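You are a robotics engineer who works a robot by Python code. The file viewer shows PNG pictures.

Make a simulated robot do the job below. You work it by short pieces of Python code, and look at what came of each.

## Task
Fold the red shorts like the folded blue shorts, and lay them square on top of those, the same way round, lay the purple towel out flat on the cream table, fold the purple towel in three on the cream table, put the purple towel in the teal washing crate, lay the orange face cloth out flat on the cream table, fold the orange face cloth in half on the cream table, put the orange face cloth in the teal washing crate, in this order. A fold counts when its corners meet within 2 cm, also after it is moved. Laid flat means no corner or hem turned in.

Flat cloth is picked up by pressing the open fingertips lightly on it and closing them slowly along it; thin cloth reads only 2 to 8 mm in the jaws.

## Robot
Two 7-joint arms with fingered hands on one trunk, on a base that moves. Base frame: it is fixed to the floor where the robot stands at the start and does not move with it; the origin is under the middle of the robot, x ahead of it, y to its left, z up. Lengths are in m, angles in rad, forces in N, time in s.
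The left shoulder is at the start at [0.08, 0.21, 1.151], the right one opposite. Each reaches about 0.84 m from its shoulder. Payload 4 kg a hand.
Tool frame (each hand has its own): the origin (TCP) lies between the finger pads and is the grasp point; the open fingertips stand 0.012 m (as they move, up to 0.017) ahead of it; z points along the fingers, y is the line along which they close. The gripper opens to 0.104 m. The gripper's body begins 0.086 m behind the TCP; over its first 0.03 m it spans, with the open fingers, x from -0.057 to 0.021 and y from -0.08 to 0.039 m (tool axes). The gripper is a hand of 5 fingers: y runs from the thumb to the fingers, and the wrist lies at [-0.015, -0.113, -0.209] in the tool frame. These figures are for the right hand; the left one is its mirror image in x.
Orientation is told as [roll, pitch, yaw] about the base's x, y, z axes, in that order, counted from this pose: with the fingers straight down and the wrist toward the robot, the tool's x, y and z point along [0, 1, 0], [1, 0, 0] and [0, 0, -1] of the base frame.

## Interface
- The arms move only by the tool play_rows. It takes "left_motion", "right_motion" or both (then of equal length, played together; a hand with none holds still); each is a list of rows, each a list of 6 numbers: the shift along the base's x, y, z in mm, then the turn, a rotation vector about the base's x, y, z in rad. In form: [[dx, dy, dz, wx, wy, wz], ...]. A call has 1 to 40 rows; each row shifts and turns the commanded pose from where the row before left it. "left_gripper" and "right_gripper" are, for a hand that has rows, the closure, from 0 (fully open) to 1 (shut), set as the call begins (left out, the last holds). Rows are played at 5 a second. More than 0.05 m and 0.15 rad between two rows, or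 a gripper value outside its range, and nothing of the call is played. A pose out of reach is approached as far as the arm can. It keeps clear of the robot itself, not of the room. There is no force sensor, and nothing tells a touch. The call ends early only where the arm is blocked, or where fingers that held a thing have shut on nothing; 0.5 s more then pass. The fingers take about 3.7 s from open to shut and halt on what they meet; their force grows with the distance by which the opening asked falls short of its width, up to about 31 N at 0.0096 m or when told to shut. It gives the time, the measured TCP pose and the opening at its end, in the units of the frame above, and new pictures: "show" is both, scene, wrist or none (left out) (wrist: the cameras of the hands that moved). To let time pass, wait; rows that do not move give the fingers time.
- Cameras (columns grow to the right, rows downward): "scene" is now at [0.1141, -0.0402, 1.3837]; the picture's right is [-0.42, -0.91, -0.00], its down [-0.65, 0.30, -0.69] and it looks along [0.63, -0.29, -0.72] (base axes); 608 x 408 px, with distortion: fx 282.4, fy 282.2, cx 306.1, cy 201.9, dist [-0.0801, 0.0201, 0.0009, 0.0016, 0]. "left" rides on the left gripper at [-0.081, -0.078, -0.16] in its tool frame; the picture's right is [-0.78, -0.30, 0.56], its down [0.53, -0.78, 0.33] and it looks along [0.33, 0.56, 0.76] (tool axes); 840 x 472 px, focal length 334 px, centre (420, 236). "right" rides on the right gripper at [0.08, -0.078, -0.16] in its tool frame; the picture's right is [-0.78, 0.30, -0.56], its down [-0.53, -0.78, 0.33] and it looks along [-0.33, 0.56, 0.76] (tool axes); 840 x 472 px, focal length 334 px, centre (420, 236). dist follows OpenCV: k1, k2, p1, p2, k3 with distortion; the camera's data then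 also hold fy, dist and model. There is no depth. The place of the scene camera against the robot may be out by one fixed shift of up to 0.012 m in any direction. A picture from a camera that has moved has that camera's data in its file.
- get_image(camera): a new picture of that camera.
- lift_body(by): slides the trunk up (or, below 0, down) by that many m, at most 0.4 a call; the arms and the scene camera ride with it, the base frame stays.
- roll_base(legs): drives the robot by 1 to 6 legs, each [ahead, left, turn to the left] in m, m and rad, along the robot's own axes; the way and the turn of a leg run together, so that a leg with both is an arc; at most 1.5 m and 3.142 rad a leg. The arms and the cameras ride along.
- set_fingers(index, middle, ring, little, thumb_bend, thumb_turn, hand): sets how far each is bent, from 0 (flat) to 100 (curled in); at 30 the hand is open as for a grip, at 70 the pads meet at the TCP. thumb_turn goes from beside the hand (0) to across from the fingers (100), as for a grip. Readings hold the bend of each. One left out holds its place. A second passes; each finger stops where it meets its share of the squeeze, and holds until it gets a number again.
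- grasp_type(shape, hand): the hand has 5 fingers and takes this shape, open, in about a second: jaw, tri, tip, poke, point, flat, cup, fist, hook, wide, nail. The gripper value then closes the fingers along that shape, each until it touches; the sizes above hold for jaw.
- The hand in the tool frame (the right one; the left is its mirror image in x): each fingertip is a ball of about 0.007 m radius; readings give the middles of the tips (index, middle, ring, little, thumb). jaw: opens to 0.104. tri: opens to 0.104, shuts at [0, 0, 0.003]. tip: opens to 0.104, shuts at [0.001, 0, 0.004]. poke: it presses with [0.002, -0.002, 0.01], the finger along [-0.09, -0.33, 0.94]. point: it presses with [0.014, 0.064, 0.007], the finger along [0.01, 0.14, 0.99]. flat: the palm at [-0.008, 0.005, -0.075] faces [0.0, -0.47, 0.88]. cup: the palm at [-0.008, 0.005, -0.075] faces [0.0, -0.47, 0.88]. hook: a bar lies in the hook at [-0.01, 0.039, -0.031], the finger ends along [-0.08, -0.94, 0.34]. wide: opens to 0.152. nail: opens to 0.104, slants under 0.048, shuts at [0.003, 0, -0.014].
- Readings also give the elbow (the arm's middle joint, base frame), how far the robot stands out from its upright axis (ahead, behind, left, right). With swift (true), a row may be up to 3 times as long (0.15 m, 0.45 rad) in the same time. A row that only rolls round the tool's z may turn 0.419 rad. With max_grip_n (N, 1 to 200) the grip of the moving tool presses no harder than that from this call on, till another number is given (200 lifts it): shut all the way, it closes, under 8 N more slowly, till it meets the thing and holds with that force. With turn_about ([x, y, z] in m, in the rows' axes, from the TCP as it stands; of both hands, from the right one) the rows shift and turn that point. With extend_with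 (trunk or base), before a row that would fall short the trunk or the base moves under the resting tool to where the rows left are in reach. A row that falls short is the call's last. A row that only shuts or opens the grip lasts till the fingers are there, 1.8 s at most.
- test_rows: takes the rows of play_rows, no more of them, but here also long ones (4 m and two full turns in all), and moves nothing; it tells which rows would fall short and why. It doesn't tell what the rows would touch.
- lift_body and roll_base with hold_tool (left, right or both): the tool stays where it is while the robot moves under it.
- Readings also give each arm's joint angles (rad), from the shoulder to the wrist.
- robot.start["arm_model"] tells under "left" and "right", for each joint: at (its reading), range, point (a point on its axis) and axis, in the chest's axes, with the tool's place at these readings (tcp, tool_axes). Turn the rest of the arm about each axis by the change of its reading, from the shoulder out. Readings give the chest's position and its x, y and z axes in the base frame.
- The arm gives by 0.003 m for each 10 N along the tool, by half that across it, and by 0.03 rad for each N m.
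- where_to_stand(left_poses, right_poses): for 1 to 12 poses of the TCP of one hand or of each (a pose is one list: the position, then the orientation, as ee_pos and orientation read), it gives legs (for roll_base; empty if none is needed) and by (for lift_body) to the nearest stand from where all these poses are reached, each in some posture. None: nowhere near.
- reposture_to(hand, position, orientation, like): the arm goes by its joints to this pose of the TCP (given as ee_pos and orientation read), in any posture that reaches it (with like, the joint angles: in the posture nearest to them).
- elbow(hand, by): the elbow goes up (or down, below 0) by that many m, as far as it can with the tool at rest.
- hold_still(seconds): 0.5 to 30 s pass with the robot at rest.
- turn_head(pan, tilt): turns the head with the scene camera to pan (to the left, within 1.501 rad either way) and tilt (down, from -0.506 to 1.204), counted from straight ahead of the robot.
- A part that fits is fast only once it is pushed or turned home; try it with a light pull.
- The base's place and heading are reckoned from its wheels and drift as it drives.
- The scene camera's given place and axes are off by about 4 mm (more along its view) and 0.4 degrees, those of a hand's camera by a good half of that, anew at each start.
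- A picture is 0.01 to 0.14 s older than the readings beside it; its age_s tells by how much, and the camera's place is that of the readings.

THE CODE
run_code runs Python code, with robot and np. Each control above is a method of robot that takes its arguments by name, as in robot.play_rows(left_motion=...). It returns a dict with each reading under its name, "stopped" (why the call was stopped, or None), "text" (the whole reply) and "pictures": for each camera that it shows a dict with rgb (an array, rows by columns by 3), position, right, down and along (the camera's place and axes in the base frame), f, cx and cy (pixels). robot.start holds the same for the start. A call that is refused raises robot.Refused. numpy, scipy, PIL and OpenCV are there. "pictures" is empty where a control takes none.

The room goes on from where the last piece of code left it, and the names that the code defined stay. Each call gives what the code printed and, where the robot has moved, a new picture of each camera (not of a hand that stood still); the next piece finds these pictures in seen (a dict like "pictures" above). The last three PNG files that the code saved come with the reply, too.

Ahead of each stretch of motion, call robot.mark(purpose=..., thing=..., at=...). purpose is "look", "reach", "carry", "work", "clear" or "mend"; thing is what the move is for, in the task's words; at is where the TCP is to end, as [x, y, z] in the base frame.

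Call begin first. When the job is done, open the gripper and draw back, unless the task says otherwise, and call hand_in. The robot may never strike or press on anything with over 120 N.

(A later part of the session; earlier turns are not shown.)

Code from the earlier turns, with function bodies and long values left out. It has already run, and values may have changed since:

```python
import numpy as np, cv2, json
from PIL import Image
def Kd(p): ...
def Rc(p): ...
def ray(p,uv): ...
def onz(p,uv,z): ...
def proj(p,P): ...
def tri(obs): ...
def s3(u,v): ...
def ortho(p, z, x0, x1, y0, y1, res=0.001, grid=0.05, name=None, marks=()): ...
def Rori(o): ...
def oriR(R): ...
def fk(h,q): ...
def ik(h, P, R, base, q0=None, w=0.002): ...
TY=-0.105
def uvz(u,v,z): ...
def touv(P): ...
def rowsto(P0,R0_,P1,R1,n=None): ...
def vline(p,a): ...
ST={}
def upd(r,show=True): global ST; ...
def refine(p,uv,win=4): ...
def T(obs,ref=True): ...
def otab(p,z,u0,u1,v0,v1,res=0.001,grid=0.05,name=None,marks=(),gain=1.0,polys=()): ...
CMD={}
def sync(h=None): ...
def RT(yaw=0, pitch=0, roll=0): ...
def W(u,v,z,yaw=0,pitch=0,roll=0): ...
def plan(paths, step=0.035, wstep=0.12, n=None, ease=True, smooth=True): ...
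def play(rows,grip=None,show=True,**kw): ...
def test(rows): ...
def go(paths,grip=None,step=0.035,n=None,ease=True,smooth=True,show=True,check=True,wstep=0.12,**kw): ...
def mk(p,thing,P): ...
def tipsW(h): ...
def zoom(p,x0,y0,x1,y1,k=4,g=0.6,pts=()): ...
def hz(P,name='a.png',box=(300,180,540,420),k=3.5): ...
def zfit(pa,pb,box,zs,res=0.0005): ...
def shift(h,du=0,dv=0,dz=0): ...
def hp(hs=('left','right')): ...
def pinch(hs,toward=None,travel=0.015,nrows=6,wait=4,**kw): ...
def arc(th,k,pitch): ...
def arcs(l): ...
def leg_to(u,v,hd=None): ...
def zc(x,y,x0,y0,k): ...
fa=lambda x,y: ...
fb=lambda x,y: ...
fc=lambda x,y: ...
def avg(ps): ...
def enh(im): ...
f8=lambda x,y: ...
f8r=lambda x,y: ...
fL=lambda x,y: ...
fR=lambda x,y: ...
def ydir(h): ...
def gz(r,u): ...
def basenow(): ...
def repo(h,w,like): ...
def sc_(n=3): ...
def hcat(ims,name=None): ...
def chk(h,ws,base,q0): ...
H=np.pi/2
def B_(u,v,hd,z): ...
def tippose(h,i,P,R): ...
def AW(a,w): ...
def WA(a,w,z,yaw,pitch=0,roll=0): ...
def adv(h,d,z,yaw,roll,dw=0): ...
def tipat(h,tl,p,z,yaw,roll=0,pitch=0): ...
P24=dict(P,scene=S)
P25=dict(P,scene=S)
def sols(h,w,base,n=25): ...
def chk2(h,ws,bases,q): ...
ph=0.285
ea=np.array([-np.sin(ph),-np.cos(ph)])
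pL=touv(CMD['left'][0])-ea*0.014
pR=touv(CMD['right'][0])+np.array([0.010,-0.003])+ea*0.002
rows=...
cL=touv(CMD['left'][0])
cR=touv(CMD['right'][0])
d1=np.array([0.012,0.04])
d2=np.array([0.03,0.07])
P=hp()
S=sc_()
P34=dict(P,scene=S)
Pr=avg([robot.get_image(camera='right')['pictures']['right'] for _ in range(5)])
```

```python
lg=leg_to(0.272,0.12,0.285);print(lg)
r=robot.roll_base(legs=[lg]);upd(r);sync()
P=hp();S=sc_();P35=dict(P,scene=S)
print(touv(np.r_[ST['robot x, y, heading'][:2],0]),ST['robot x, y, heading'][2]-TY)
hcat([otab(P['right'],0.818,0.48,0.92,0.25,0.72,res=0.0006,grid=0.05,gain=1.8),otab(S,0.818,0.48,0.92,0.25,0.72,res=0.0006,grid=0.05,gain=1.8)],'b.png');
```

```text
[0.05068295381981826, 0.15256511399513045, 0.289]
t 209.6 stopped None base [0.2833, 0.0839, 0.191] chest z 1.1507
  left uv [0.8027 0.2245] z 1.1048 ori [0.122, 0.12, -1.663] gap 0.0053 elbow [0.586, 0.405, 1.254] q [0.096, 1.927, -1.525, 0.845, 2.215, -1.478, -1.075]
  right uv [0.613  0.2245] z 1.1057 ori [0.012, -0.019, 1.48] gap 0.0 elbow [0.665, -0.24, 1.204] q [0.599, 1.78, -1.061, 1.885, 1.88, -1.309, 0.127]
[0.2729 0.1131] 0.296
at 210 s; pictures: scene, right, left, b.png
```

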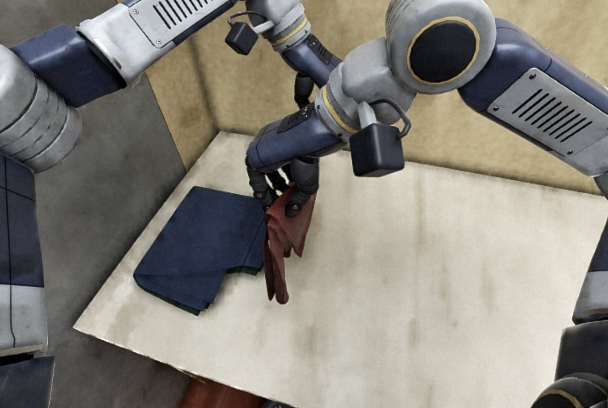

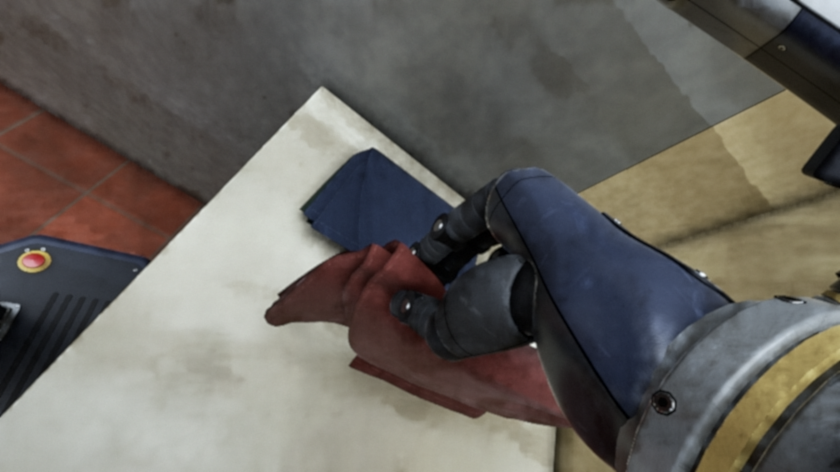

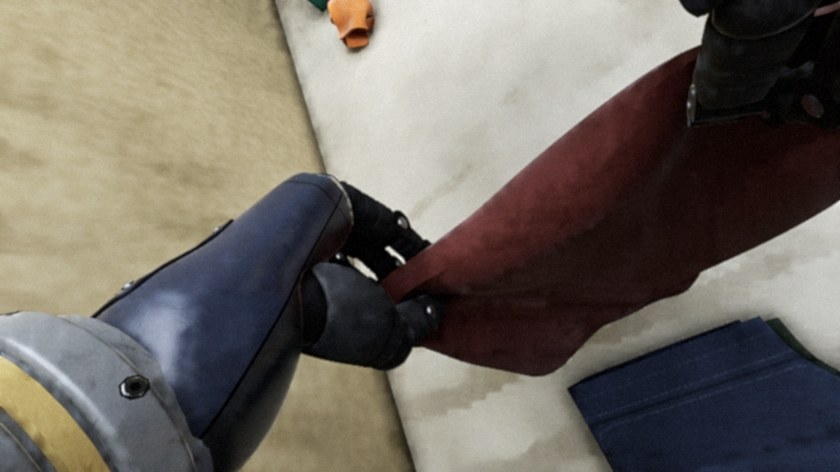

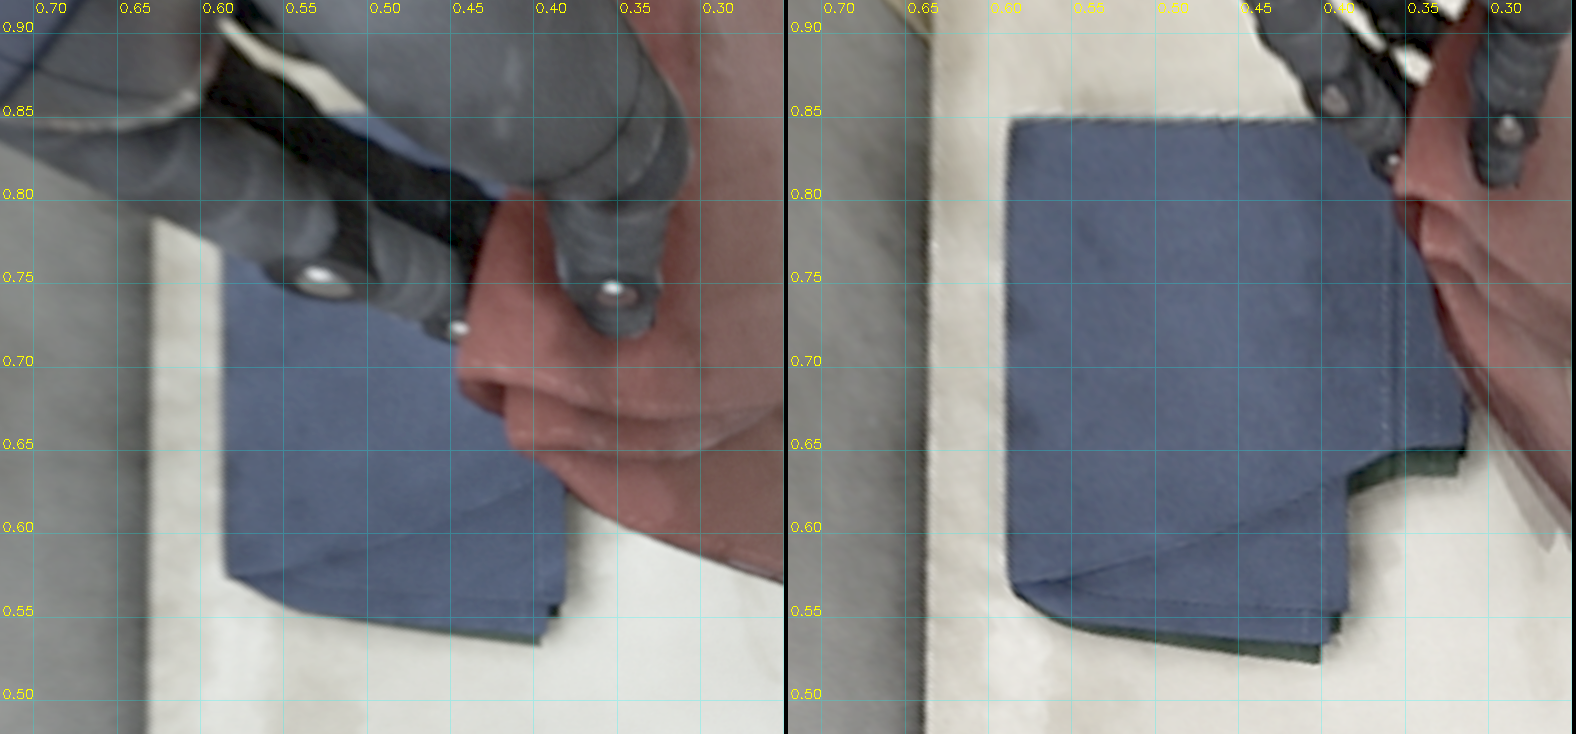

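```python
for px in [(2,83),(100,141),(195,196)]: print('wall foot',touv(onz(P['right'],px,0.0)))
print('grey/beige seam');T([(P['right'],(700,130)),(S,(165,120))],ref=False)
print('blue waist far',touv(onz(P['left'],(569,389),0.818)),'near',touv(onz(P['left'],(759,318),0.818)))
T([(P['left'],(569,389)),(P34['right'],(452,185))],ref=False)
hcat([otab(P['left'],0.818,0.6,0.92,0.15,0.45,res=0.0005,grid=0.02,gain=1.8),zoom(S,240,160,340,320,k=4)],'b.png');
bn=basenow()
for pit in (0.1,0.18):
  q=chk2('left',[W(0.815,0.31,1.08,-H,pit,0.12),W(0.815,0.44,0.95,-H,pit,0.28),W(0.815,0.555,0.84,-H,pit,0.42)],[bn]*3,np.array(ST['left_joint angles']))
q=chk2('right',[W(0.625,0.31,1.08,H,0,0.0),W(0.625,0.44,0.95,H,0,0.1),W(0.625,0.555,0.84,H,0,0.1)],[bn]*3,np.array(ST['right_joint angles']))
```

```text
wall foot [-0.3549  0.6864]
wall foot [-0.0863  0.684 ]
wall foot [0.2192 0.6852]
grey/beige seam
[0.645  0.3444] 1.2212 [0.0379, 0.0379]
blue waist far [0.849  0.3092] near [0.6559 0.3136]
[0.847  0.3082] 0.8269 [0.001, 0.001]
left [0.815 0.31 ] 1.08 [ 0.19  1.85 -1.53  0.72  2.21 -1.58 -1.29] 0.0 elb [0.5315 0.4904] 1.234 wr [0.8089 0.3975] 1.3
left [0.815 0.44 ] 0.95 [ 0.35  1.67 -1.67  0.73  2.07 -1.47 -1.55] 0.0 elb [0.5118 0.5346] 1.182 wr [0.8093 0.4906] 1.183
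left [0.815 0.555] 0.84 [ 0.34  1.48 -1.77  0.43  1.96 -1.38 -1.87] 0.0 elb [0.5152 0.5309] 1.129 wr [0.808  0.5739] 1.076
left [0.815 0.31 ] 1.08 [ 0.26  1.86 -1.51  0.84  2.2  -1.48 -1.29] 0.0 elb [0.5207 0.5074] 1.234 wr [0.7914 0.3987] 1.303
left [0.815 0.44 ] 0.95 [ 0.42  1.67 -1.66  0.85  2.06 -1.39 -1.56] 0.0 elb [0.4971 0.5501] 1.183 wr [0.7926 0.4912] 1.18
left [0.815 0.555] 0.84 [ 0.43  1.49 -1.77  0.58  1.95 -1.29 -1.86] 0.0 elb [0.497  0.5511] 1.131 wr [0.7913 0.5761] 1.076
right [0.625 0.31 ] 1.08 [ 0.31  1.78 -1.25  1.66  1.73 -1.22  0.15] 0.0 elb [ 0.7019 -0.0859] 1.208 wr [0.641 0.197] 1.29
right [0.625 0.44 ] 0.95 [-0.02  1.51 -1.51  1.39  1.38 -0.88  0.17] 0.0 elb [0.6987 0.0113] 1.132 wr [0.6396 0.3056] 1.148
right [0.625 0.555] 0.84 [-0.47  1.32 -1.49  0.71  1.44 -0.69 -0.15] 0.0001 elb [0.6316 0.1229] 1.075 wr [0.6383 0.4222] 1.039
at 210 s; pictures: b.png
```

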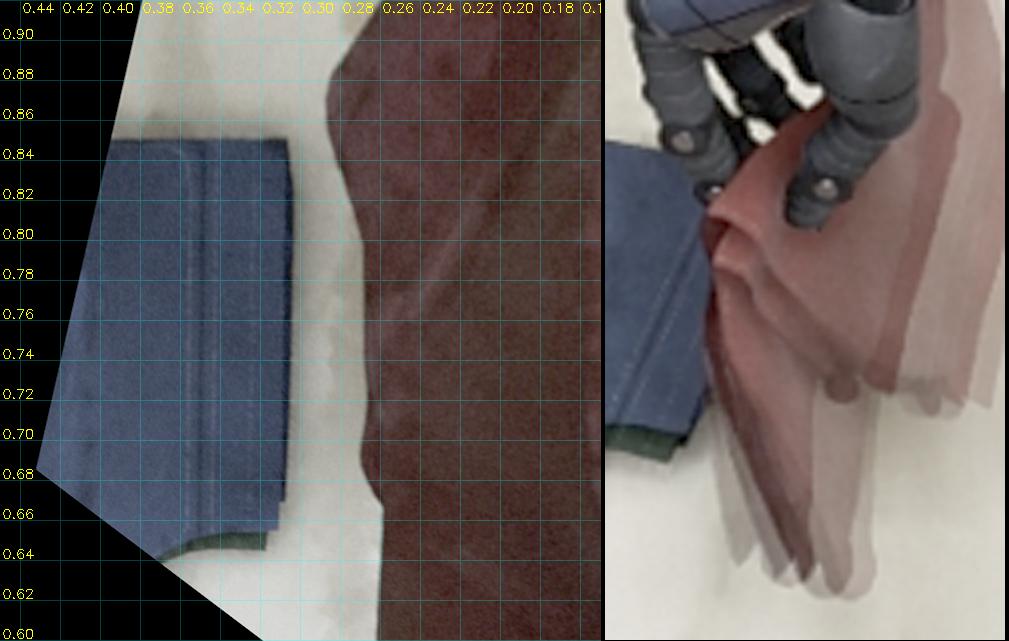

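```python
r=go({'left':[W(0.80,0.30,1.10,-H,0.10,0.10),W(0.798,0.342,1.075,-H,0.06,0.12)],'right':[W(0.6105,0.298,1.10,H,0,0.0),W(0.6085,0.338,1.075,H,0,0.0)]},n=10)
P=hp();S=sc_(1);P36=dict(P,scene=S)
hcat([otab(P['right'],0.825,0.48,0.92,0.22,0.62,res=0.0006,grid=0.05,gain=1.8),otab(S,0.825,0.48,0.92,0.22,0.62,res=0.0006,grid=0.05,gain=1.8)],'b.png');
```

```text
t 216.9 stopped None base [0.2833, 0.0838, 0.191] chest z 1.1501
  left uv [0.7978 0.3396] z 1.0755 ori [0.063, 0.12, -1.675] gap 0.0053 elbow [0.567, 0.458, 1.231] q [0.295, 1.85, -1.504, 0.805, 2.224, -1.607, -1.283]
  right uv [0.6081 0.3355] z 1.075 ori [-0.002, -0.002, 1.466] gap 0.0 elbow [0.692, -0.134, 1.219] q [0.218, 1.819, -1.299, 1.651, 1.698, -1.182, 0.234]
  err left [-0.4 -2.4  0.5] [-0.    -0.003  0.   ] bend [65.0, 68.0, 70.0, 71.0, 68.0, 100.0] tips [[-0.0089, 0.0126, 0.0054], [0.0118, 0.0111, 0.0046], [0.0278, 0.0059, 0.0002], [0.0432, 0.0058, -0.0123], [-0.0026, -0.005, 0.0011]]
  err right [-0.7 -2.5  0. ] [ 0.002 -0.002  0.   ] bend [65.0, 68.0, 71.0, 72.0, 68.0, 100.0] tips [[0.0073, 0.0113, 0.005], [-0.0098, 0.0082, 0.0049], [-0.0269, 0.002, 0.0], [-0.0425, 0.002, -0.0116], [0.0036, -0.0075, 0.0028]]
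at 217 s; pictures: scene, right, left, b.png
```

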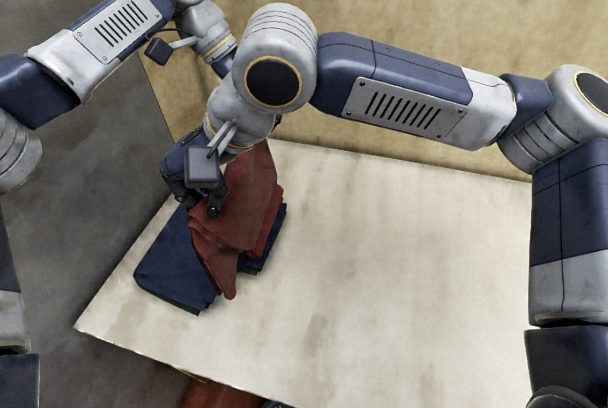

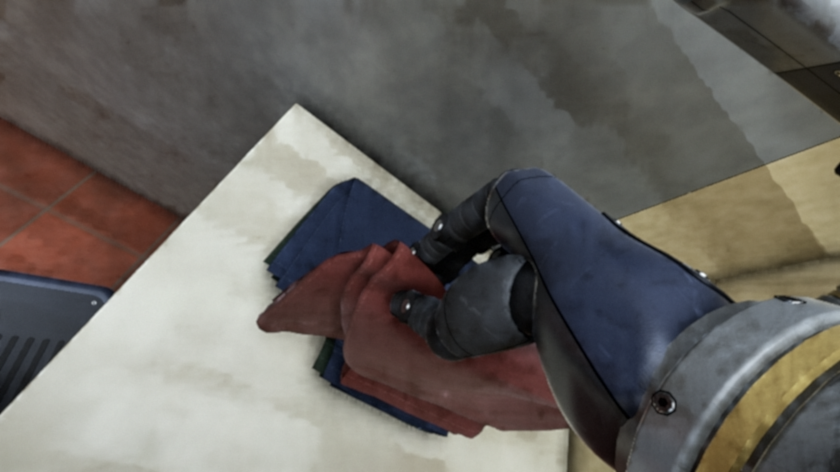

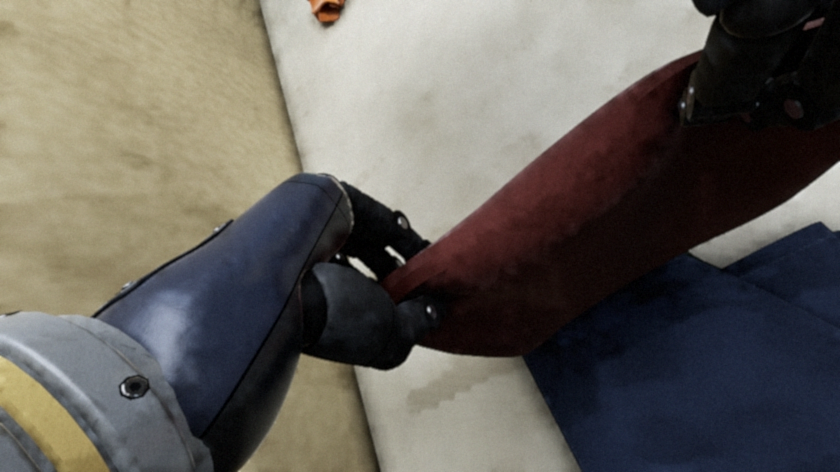

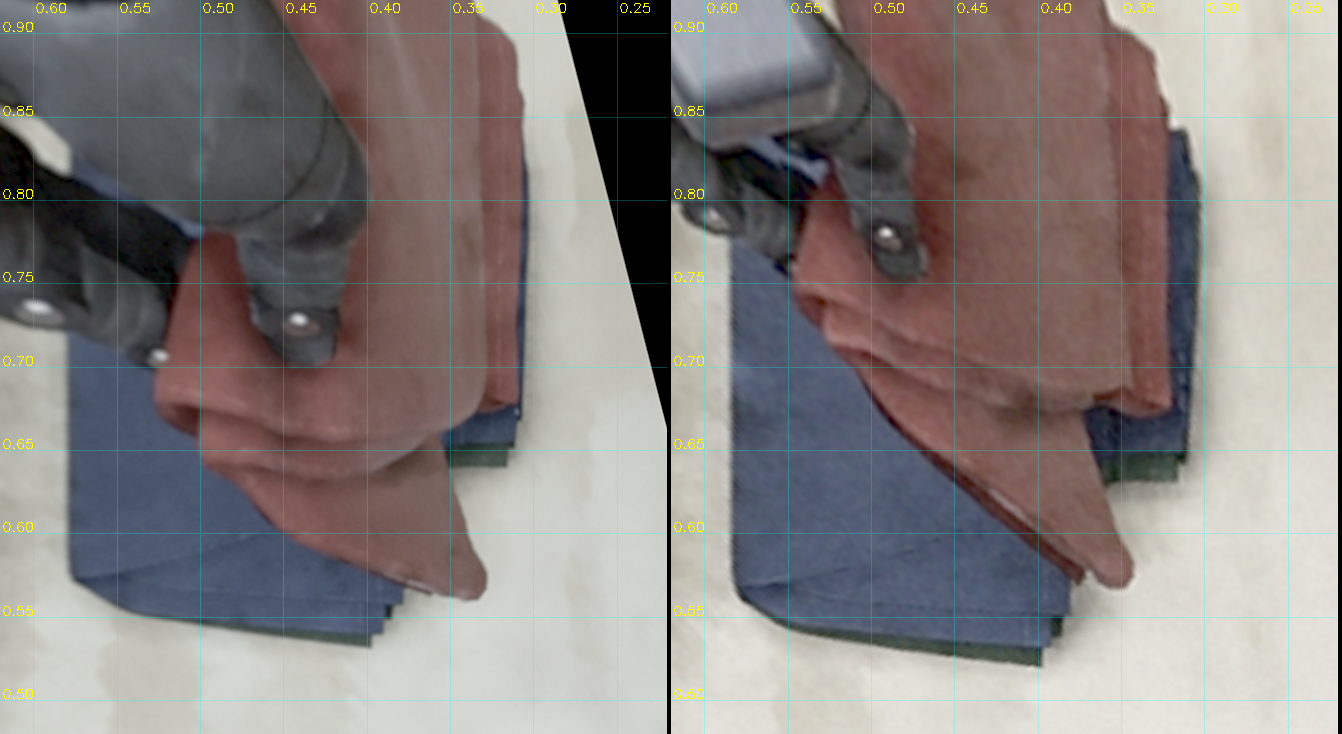

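```python
r=go({'left':[W(0.786,0.344,1.055,-H,0.04,0.12),W(0.788,0.358,1.03,-H,0.04,0.14),W(0.795,0.39,1.0,-H,0.04,0.16)],'right':[W(0.5965,0.34,1.066,H,0,0.0),W(0.5985,0.356,1.04,H,0,0),W(0.6055,0.39,1.0,H,0,0.0)]},n=9)
P=hp();S=sc_(1);P37=dict(P,scene=S)
hcat([otab(P['right'],0.825,0.48,0.92,0.22,0.62,res=0.0006,grid=0.05,gain=1.8),otab(S,0.825,0.48,0.92,0.22,0.62,res=0.0006,grid=0.05,gain=1.8)],'b.png');
```

```text
t 219.6 stopped None base [0.2833, 0.0838, 0.191] chest z 1.1516
  left uv [0.7937 0.388 ] z 0.9998 ori [0.038, 0.157, -1.676] gap 0.0053 elbow [0.561, 0.482, 1.196] q [0.377, 1.721, -1.557, 0.846, 2.147, -1.552, -1.384]
  right uv [0.6045 0.3878] z 1.0001 ori [-0.002, 0.0, 1.466] gap 0.0 elbow [0.699, -0.088, 1.185] q [0.061, 1.688, -1.478, 1.559, 1.52, -1.037, 0.271]
  err left [-1.5 -1.8 -0.2] [-0.003  0.002  0.   ] bend [65.0, 68.0, 70.0, 71.0, 68.0, 100.0] tips [[-0.0089, 0.0126, 0.0054], [0.0118, 0.0111, 0.0046], [0.0278, 0.0059, 0.0002], [0.0432, 0.0058, -0.0123], [-0.0026, -0.005, 0.0011]]
  err right [-1.2 -2.1  0.1] [-0.    -0.002  0.   ] bend [65.0, 68.0, 71.0, 72.0, 68.0, 100.0] tips [[0.0075, 0.0105, 0.005], [-0.0098, 0.0082, 0.0049], [-0.0269, 0.002, 0.0], [-0.0425, 0.002, -0.0116], [0.0036, -0.0075, 0.0028]]
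at 220 s; pictures: scene, right, left, b.png
```

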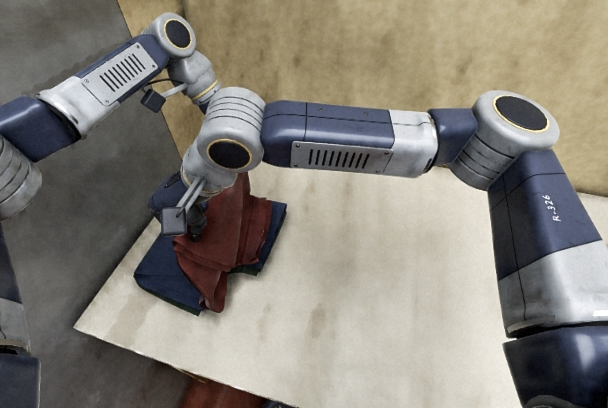

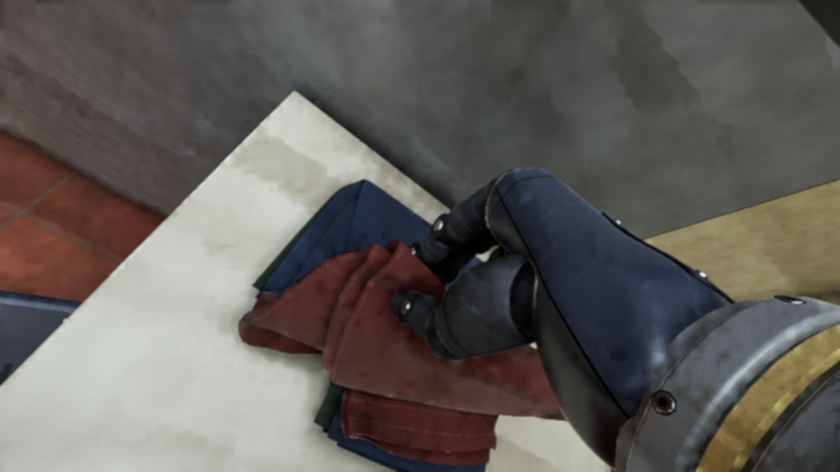

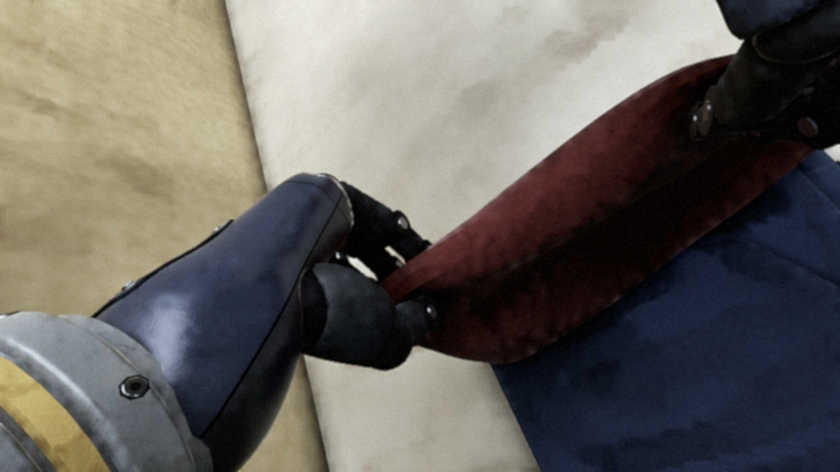

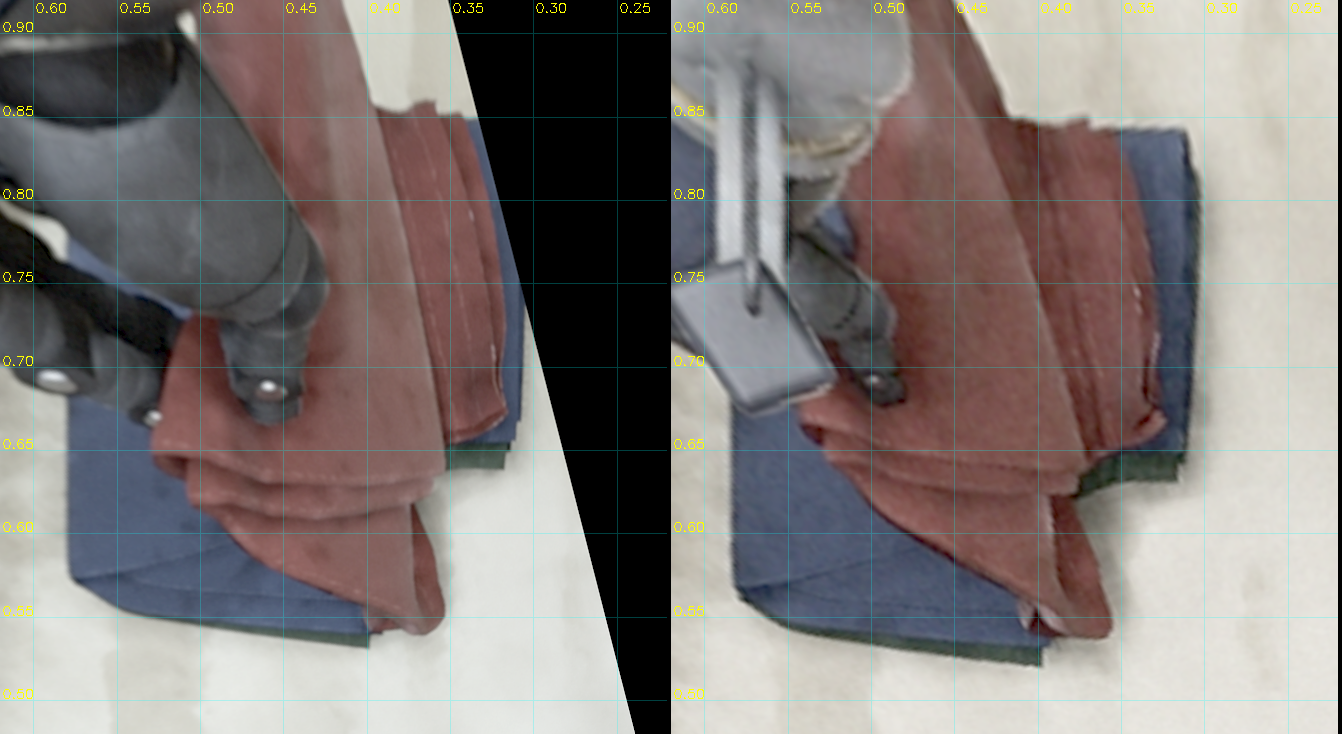

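```python
Pr=avg([robot.get_image(camera='right')['pictures']['right'] for _ in range(4)]);S=sc_(4);Pl=avg([robot.get_image(camera='left')['pictures']['left'] for _ in range(4)])
hcat([zoom(Pr,220,220,520,472,k=3.4,g=0.5),zoom(S,160,180,300,330,k=5.7,g=0.5)],'a.png');
Image.fromarray(zoom(Pl,400,40,840,400,k=3,g=0.4)).save('b.png')
```

```text
at 220 s; pictures: a.png, b.png
```

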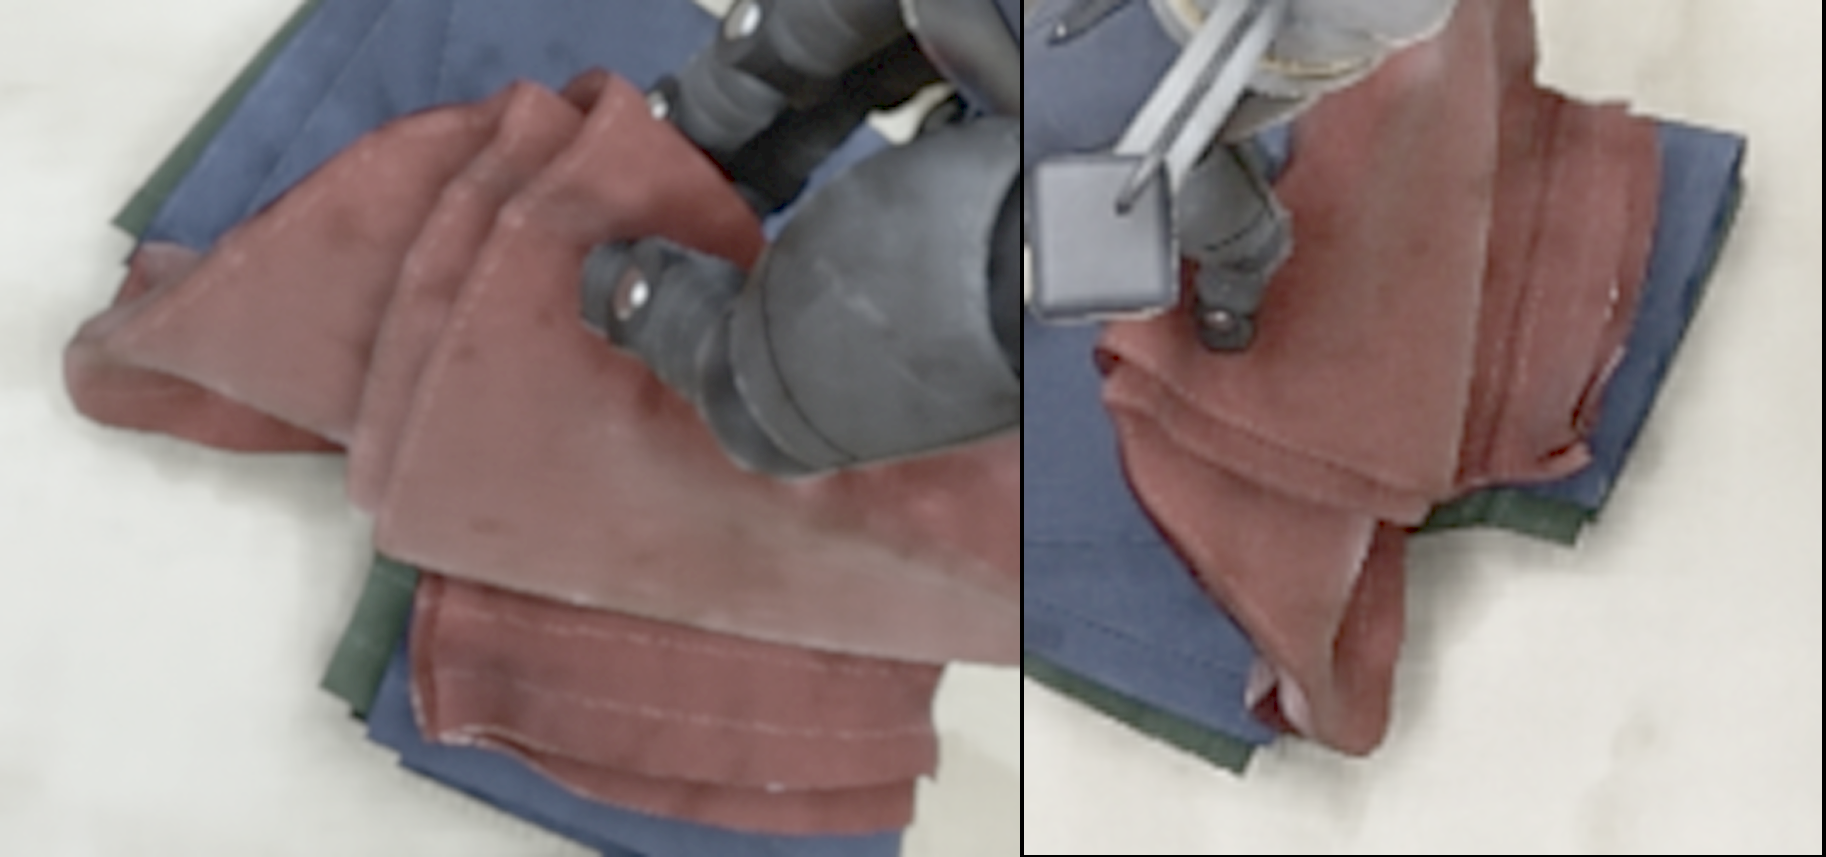

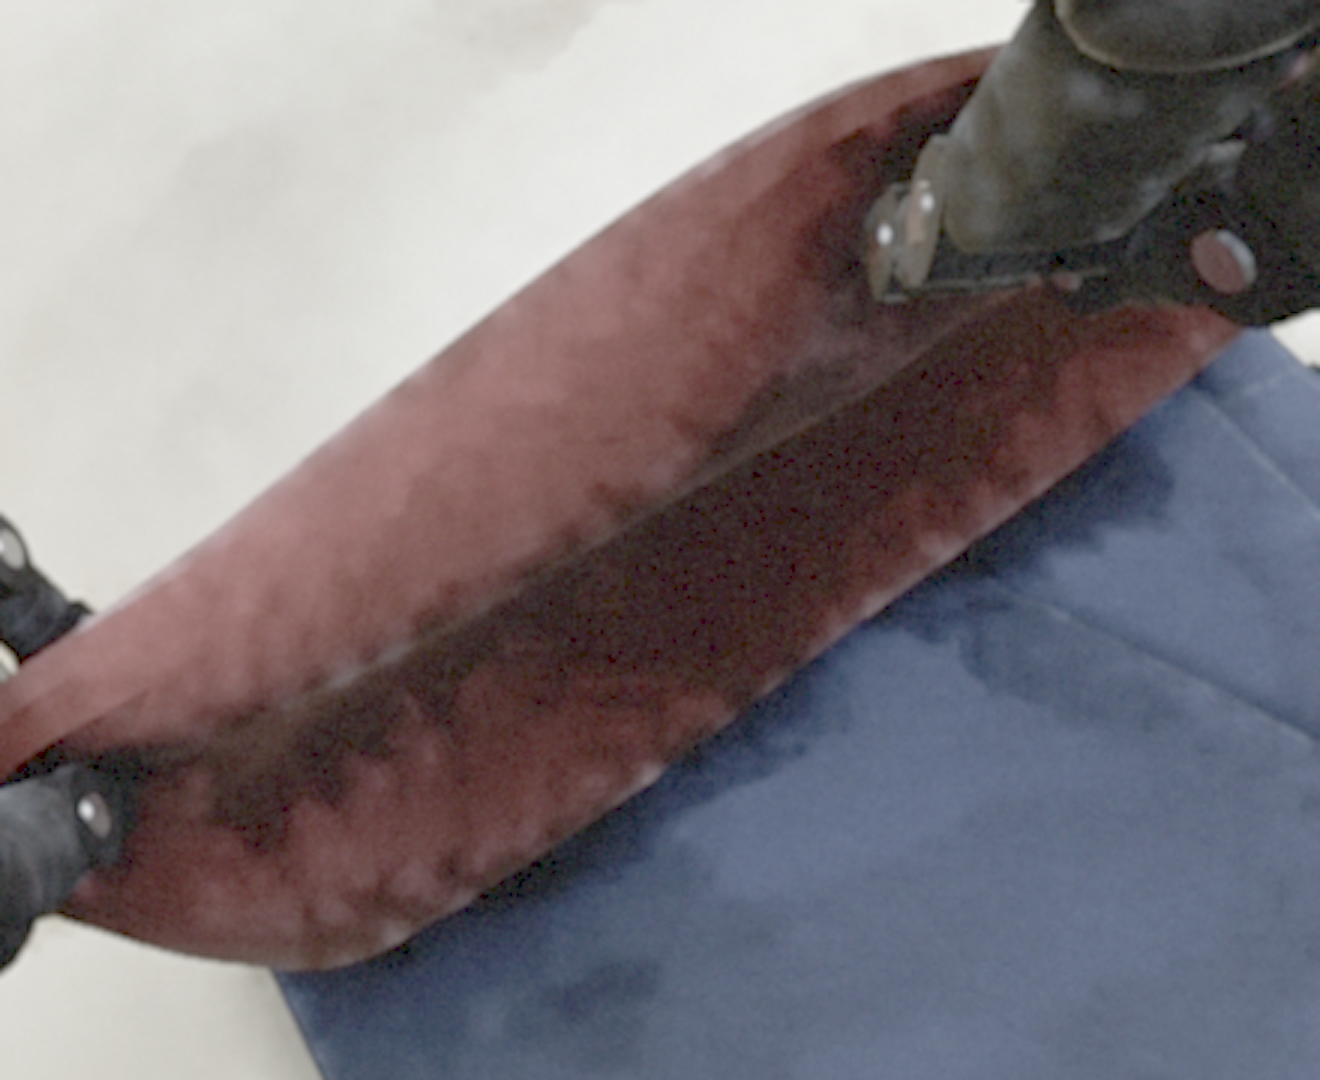

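```python
Lp=[(0.787,0.35,1.035,0.14),(0.785,0.322,1.046,0.12),(0.785,0.324,1.033,0.12),(0.79,0.372,1.016,0.14),(0.795,0.395,0.985,0.17),(0.802,0.458,0.918,0.22)]
Rp=[(0.598,0.355,1.045),(0.596,0.330,1.063),(0.596,0.333,1.052),(0.601,0.388,1.019),(0.606,0.412,0.985),(0.613,0.476,0.918)]
go({'left':[W(u,v,z,-H,0.04,ro) for u,v,z,ro in Lp[:2]],'right':[W(u,v,z,H) for u,v,z in Rp[:2]]},n=7,show=False)
r=go({'left':[W(u,v,z,-H,0.04,ro) for u,v,z,ro in Lp[2:]],'right':[W(u,v,z,H) for u,v,z in Rp[2:]]},n=14)
P=hp();S=sc_(2);P38=dict(P,scene=S)
hcat([otab(P['right'],0.825,0.48,0.92,0.22,0.62,res=0.0006,grid=0.05,gain=1.8),otab(S,0.825,0.48,0.92,0.22,0.62,res=0.0006,grid=0.05,gain=1.8)],'b.png');
```

```text
t 225.4 stopped None base [0.2833, 0.0838, 0.191] chest z 1.149
  left uv [0.8011 0.4562] z 0.9184 ori [0.04, 0.223, -1.679] gap 0.0049 elbow [0.56, 0.489, 1.162] q [0.398, 1.609, -1.663, 0.719, 2.087, -1.499, -1.59]
  right uv [0.6127 0.4742] z 0.9175 ori [-0.002, 0.0, 1.466] gap 0.0 elbow [0.684, -0.008, 1.138] q [-0.209, 1.532, -1.592, 1.192, 1.44, -0.895, 0.162]
  err left [-1.1 -1.7  0.4] [ 0.003 -0.    -0.003] bend [65.0, 68.0, 70.0, 71.0, 68.0, 100.0] tips [[-0.0088, 0.0122, 0.0056], [0.0121, 0.0104, 0.0039], [0.0278, 0.0059, 0.0002], [0.0432, 0.0058, -0.0123], [-0.0026, -0.005, 0.0011]]
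  err right [-0.5 -1.7 -0.5] [-0.    -0.002  0.   ] bend [65.0, 68.0, 71.0, 72.0, 68.0, 100.0] tips [[0.0075, 0.0105, 0.005], [-0.0098, 0.0082, 0.0049], [-0.0269, 0.002, 0.0], [-0.0425, 0.002, -0.0116], [0.0036, -0.0075, 0.0028]]
at 226 s; pictures: scene, right, left, b.png
```

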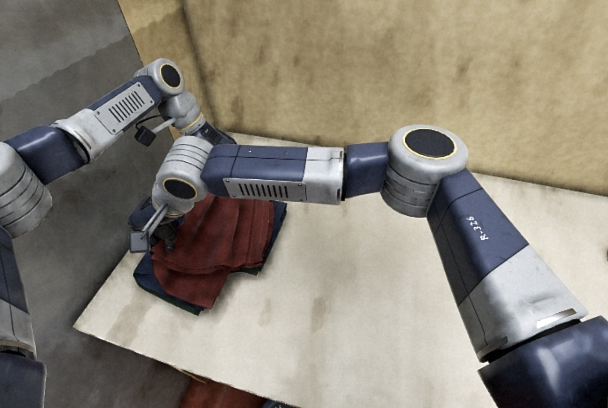

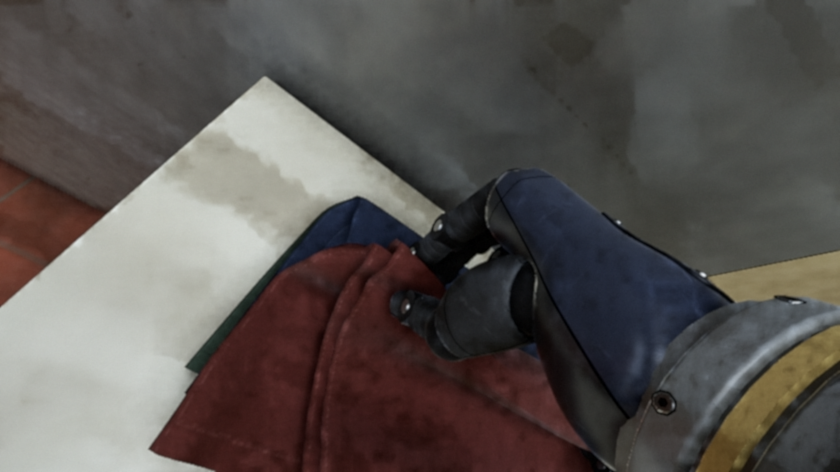

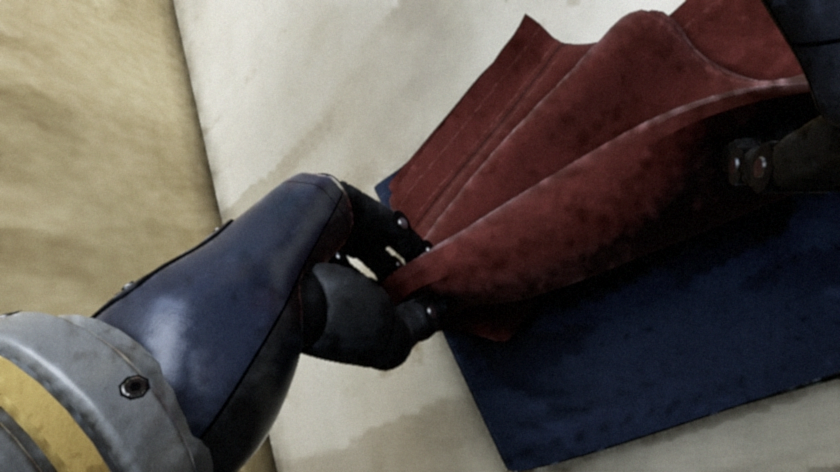

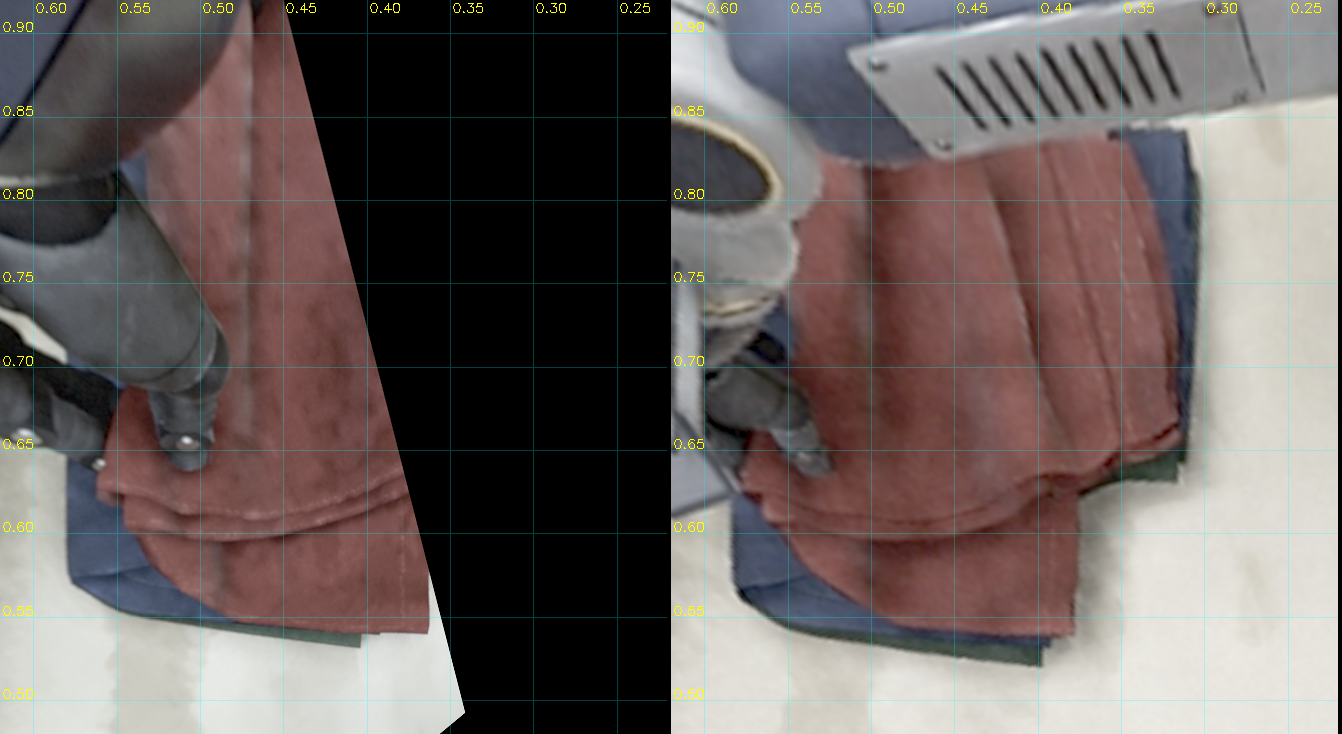

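```python
a0=otab(P['left'],0.825,0.55,0.92,0.25,0.62,res=0.0006,grid=0.05,gain=1.8)
r=go({'left':[W(0.805,0.505,0.88,-H,0.04,0.26),W(0.806,0.538,0.853,-H,0.04,0.28)],'right':[W(0.615,0.523,0.88,H,0,0),W(0.616,0.556,0.852,H,0,0)]},n=8)
P=hp();S=sc_(2);P39=dict(P,scene=S)
hcat([a0,otab(P['left'],0.825,0.55,0.92,0.25,0.62,res=0.0006,grid=0.05,gain=1.8)],'a.png');
hcat([otab(P['right'],0.825,0.48,0.92,0.3,0.64,res=0.0006,grid=0.05,gain=1.8),otab(S,0.825,0.48,0.92,0.22,0.64,res=0.0006,grid=0.05,gain=1.8)],'b.png');
```

```text
t 231.4 stopped None base [0.2833, 0.0838, 0.191] chest z 1.1508
  left uv [0.8051 0.5341] z 0.8556 ori [0.038, 0.272, -1.674] gap 0.0049 elbow [0.569, 0.474, 1.128] q [0.34, 1.487, -1.691, 0.384, 2.021, -1.515, -1.871]
  right uv [0.6154 0.5526] z 0.8526 ori [-0.002, 0.0, 1.466] gap 0.0 elbow [0.636, 0.073, 1.099] q [-0.531, 1.398, -1.559, 0.661, 1.517, -0.798, -0.108]
  err left [-1.3 -3.8  2.6] [-0.008  0.003  0.002] bend [65.0, 68.0, 70.0, 71.0, 68.0, 100.0] tips [[-0.0098, 0.0115, 0.0052], [0.0121, 0.0104, 0.0039], [0.0278, 0.0059, 0.0002], [0.0432, 0.0058, -0.0123], [-0.0015, -0.0061, 0.0008]]
  err right [-1.  -3.3  0.6] [-0.    -0.002  0.   ] bend [65.0, 68.0, 71.0, 72.0, 68.0, 100.0] tips [[0.0075, 0.0105, 0.005], [-0.0098, 0.0082, 0.0049], [-0.0269, 0.002, 0.0], [-0.0425, 0.002, -0.0116], [0.0036, -0.0075, 0.0028]]
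at 232 s; pictures: scene, right, left, a.png, b.png
```

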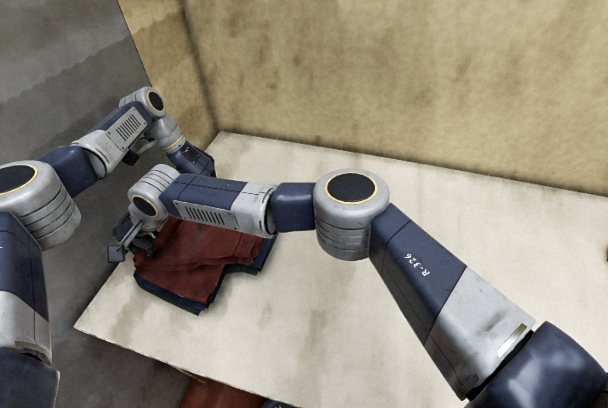

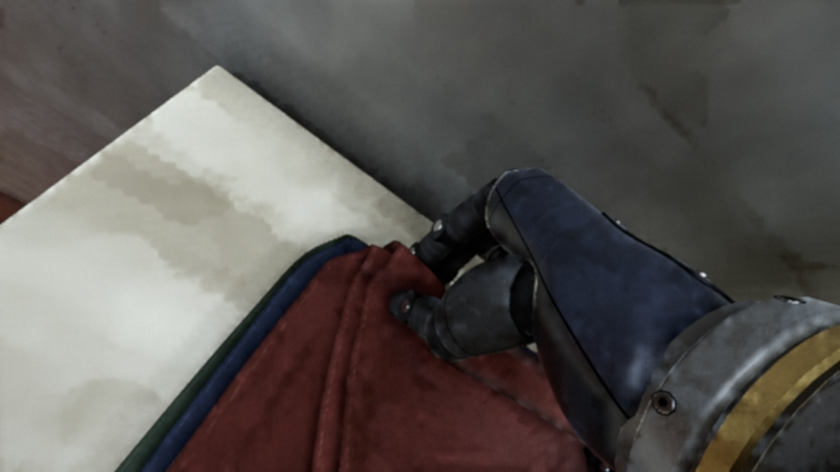

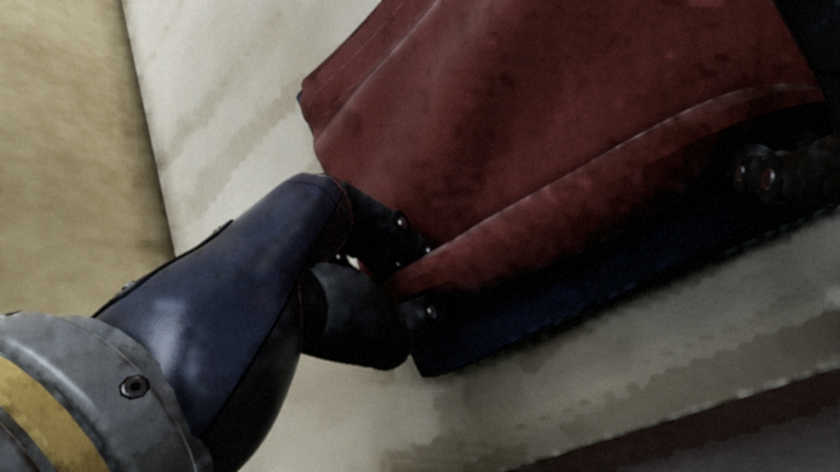

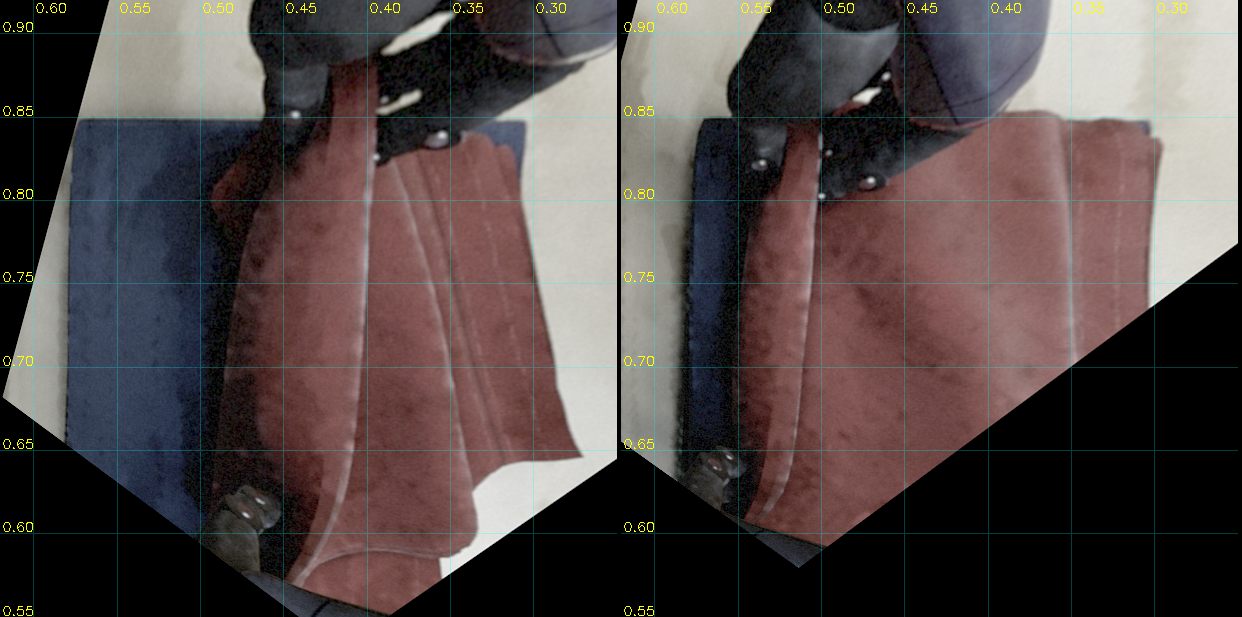

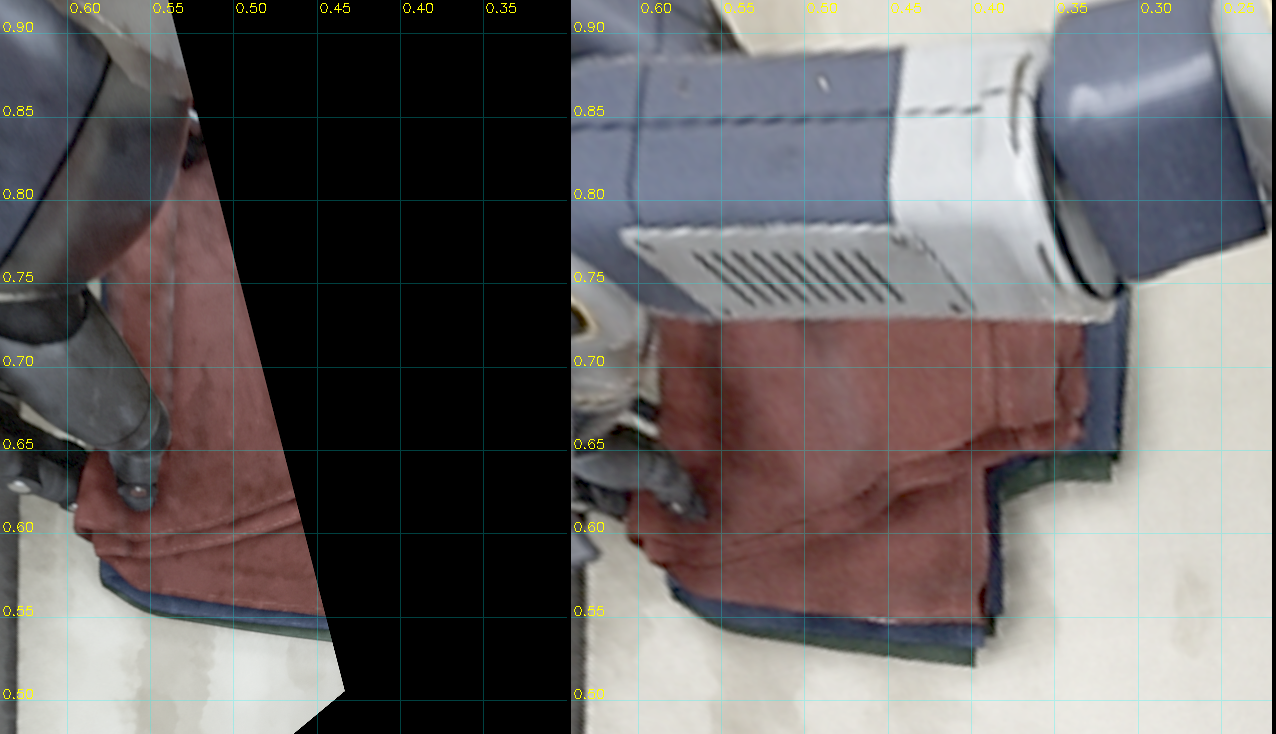

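```python
mk('clear','red shorts on the blue shorts',uvz(0.60,0.40,0.95))
go({'left':[W(0.805,0.548,0.858,-H,0.06,0.30)],'right':[W(0.616,0.570,0.854,H,0,0)]},grip={'left':0.62,'right':0.62},n=8,ease=False,show=False)
r=go({'left':[W(0.803,0.545,0.90,-H,0.06,0.30),W(0.79,0.47,0.97,-H,0.06,0.2)],'right':[W(0.614,0.567,0.895,H,0,0),W(0.61,0.36,0.95,H,0,0)]},step=0.035)
P=hp();S=sc_(2);P40=dict(P,scene=S)
hcat([otab(P['left'],0.828,0.48,0.92,0.25,0.64,res=0.0006,grid=0.05,gain=1.9),otab(P['right'],0.828,0.48,0.92,0.25,0.64,res=0.0006,grid=0.05,gain=1.9)],'a.png');
otab(S,0.828,0.48,0.92,0.22,0.64,res=0.0006,grid=0.05,gain=1.8,name='b.png');
```

```text
t 236.9 stopped None base [0.2833, 0.0838, 0.191] chest z 1.151
  left uv [0.7895 0.4683] z 0.9698 ori [0.061, 0.206, -1.679] gap 0.0381 elbow [0.545, 0.504, 1.1889] q [0.468, 1.693, -1.628, 0.775, 2.136, -1.559, -1.58]
  right uv [0.6091 0.3567] z 0.9493 ori [0.0, -0.002, 1.464] gap 0.0403 elbow [0.7, -0.12, 1.165] q [0.169, 1.616, -1.58, 1.681, 1.435, -0.93, 0.293]
  err left [-0.7 -1.6 -0.2] [ 0.006 -0.002 -0.003] bend [54.0, 55.0, 55.0, 55.0, 56.0, 100.0] tips [[-0.0055, 0.0274, 0.0038], [0.0112, 0.0272, 0.0039], [0.0283, 0.0268, 0.0001], [0.0431, 0.0298, -0.0125], [0.0, -0.0273, 0.0028]]
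  err right [-1.3 -3.2 -0.7] [ 0.002 -0.    -0.002] bend [55.0, 55.0, 54.0, 55.0, 54.0, 100.0] tips [[0.0061, 0.027, 0.0042], [-0.0116, 0.0272, 0.0042], [-0.0272, 0.0278, 0.0004], [-0.0429, 0.0288, -0.0119], [0.0004, -0.0269, 0.0029]]
at 237 s; pictures: scene, right, left, a.png, b.png
```

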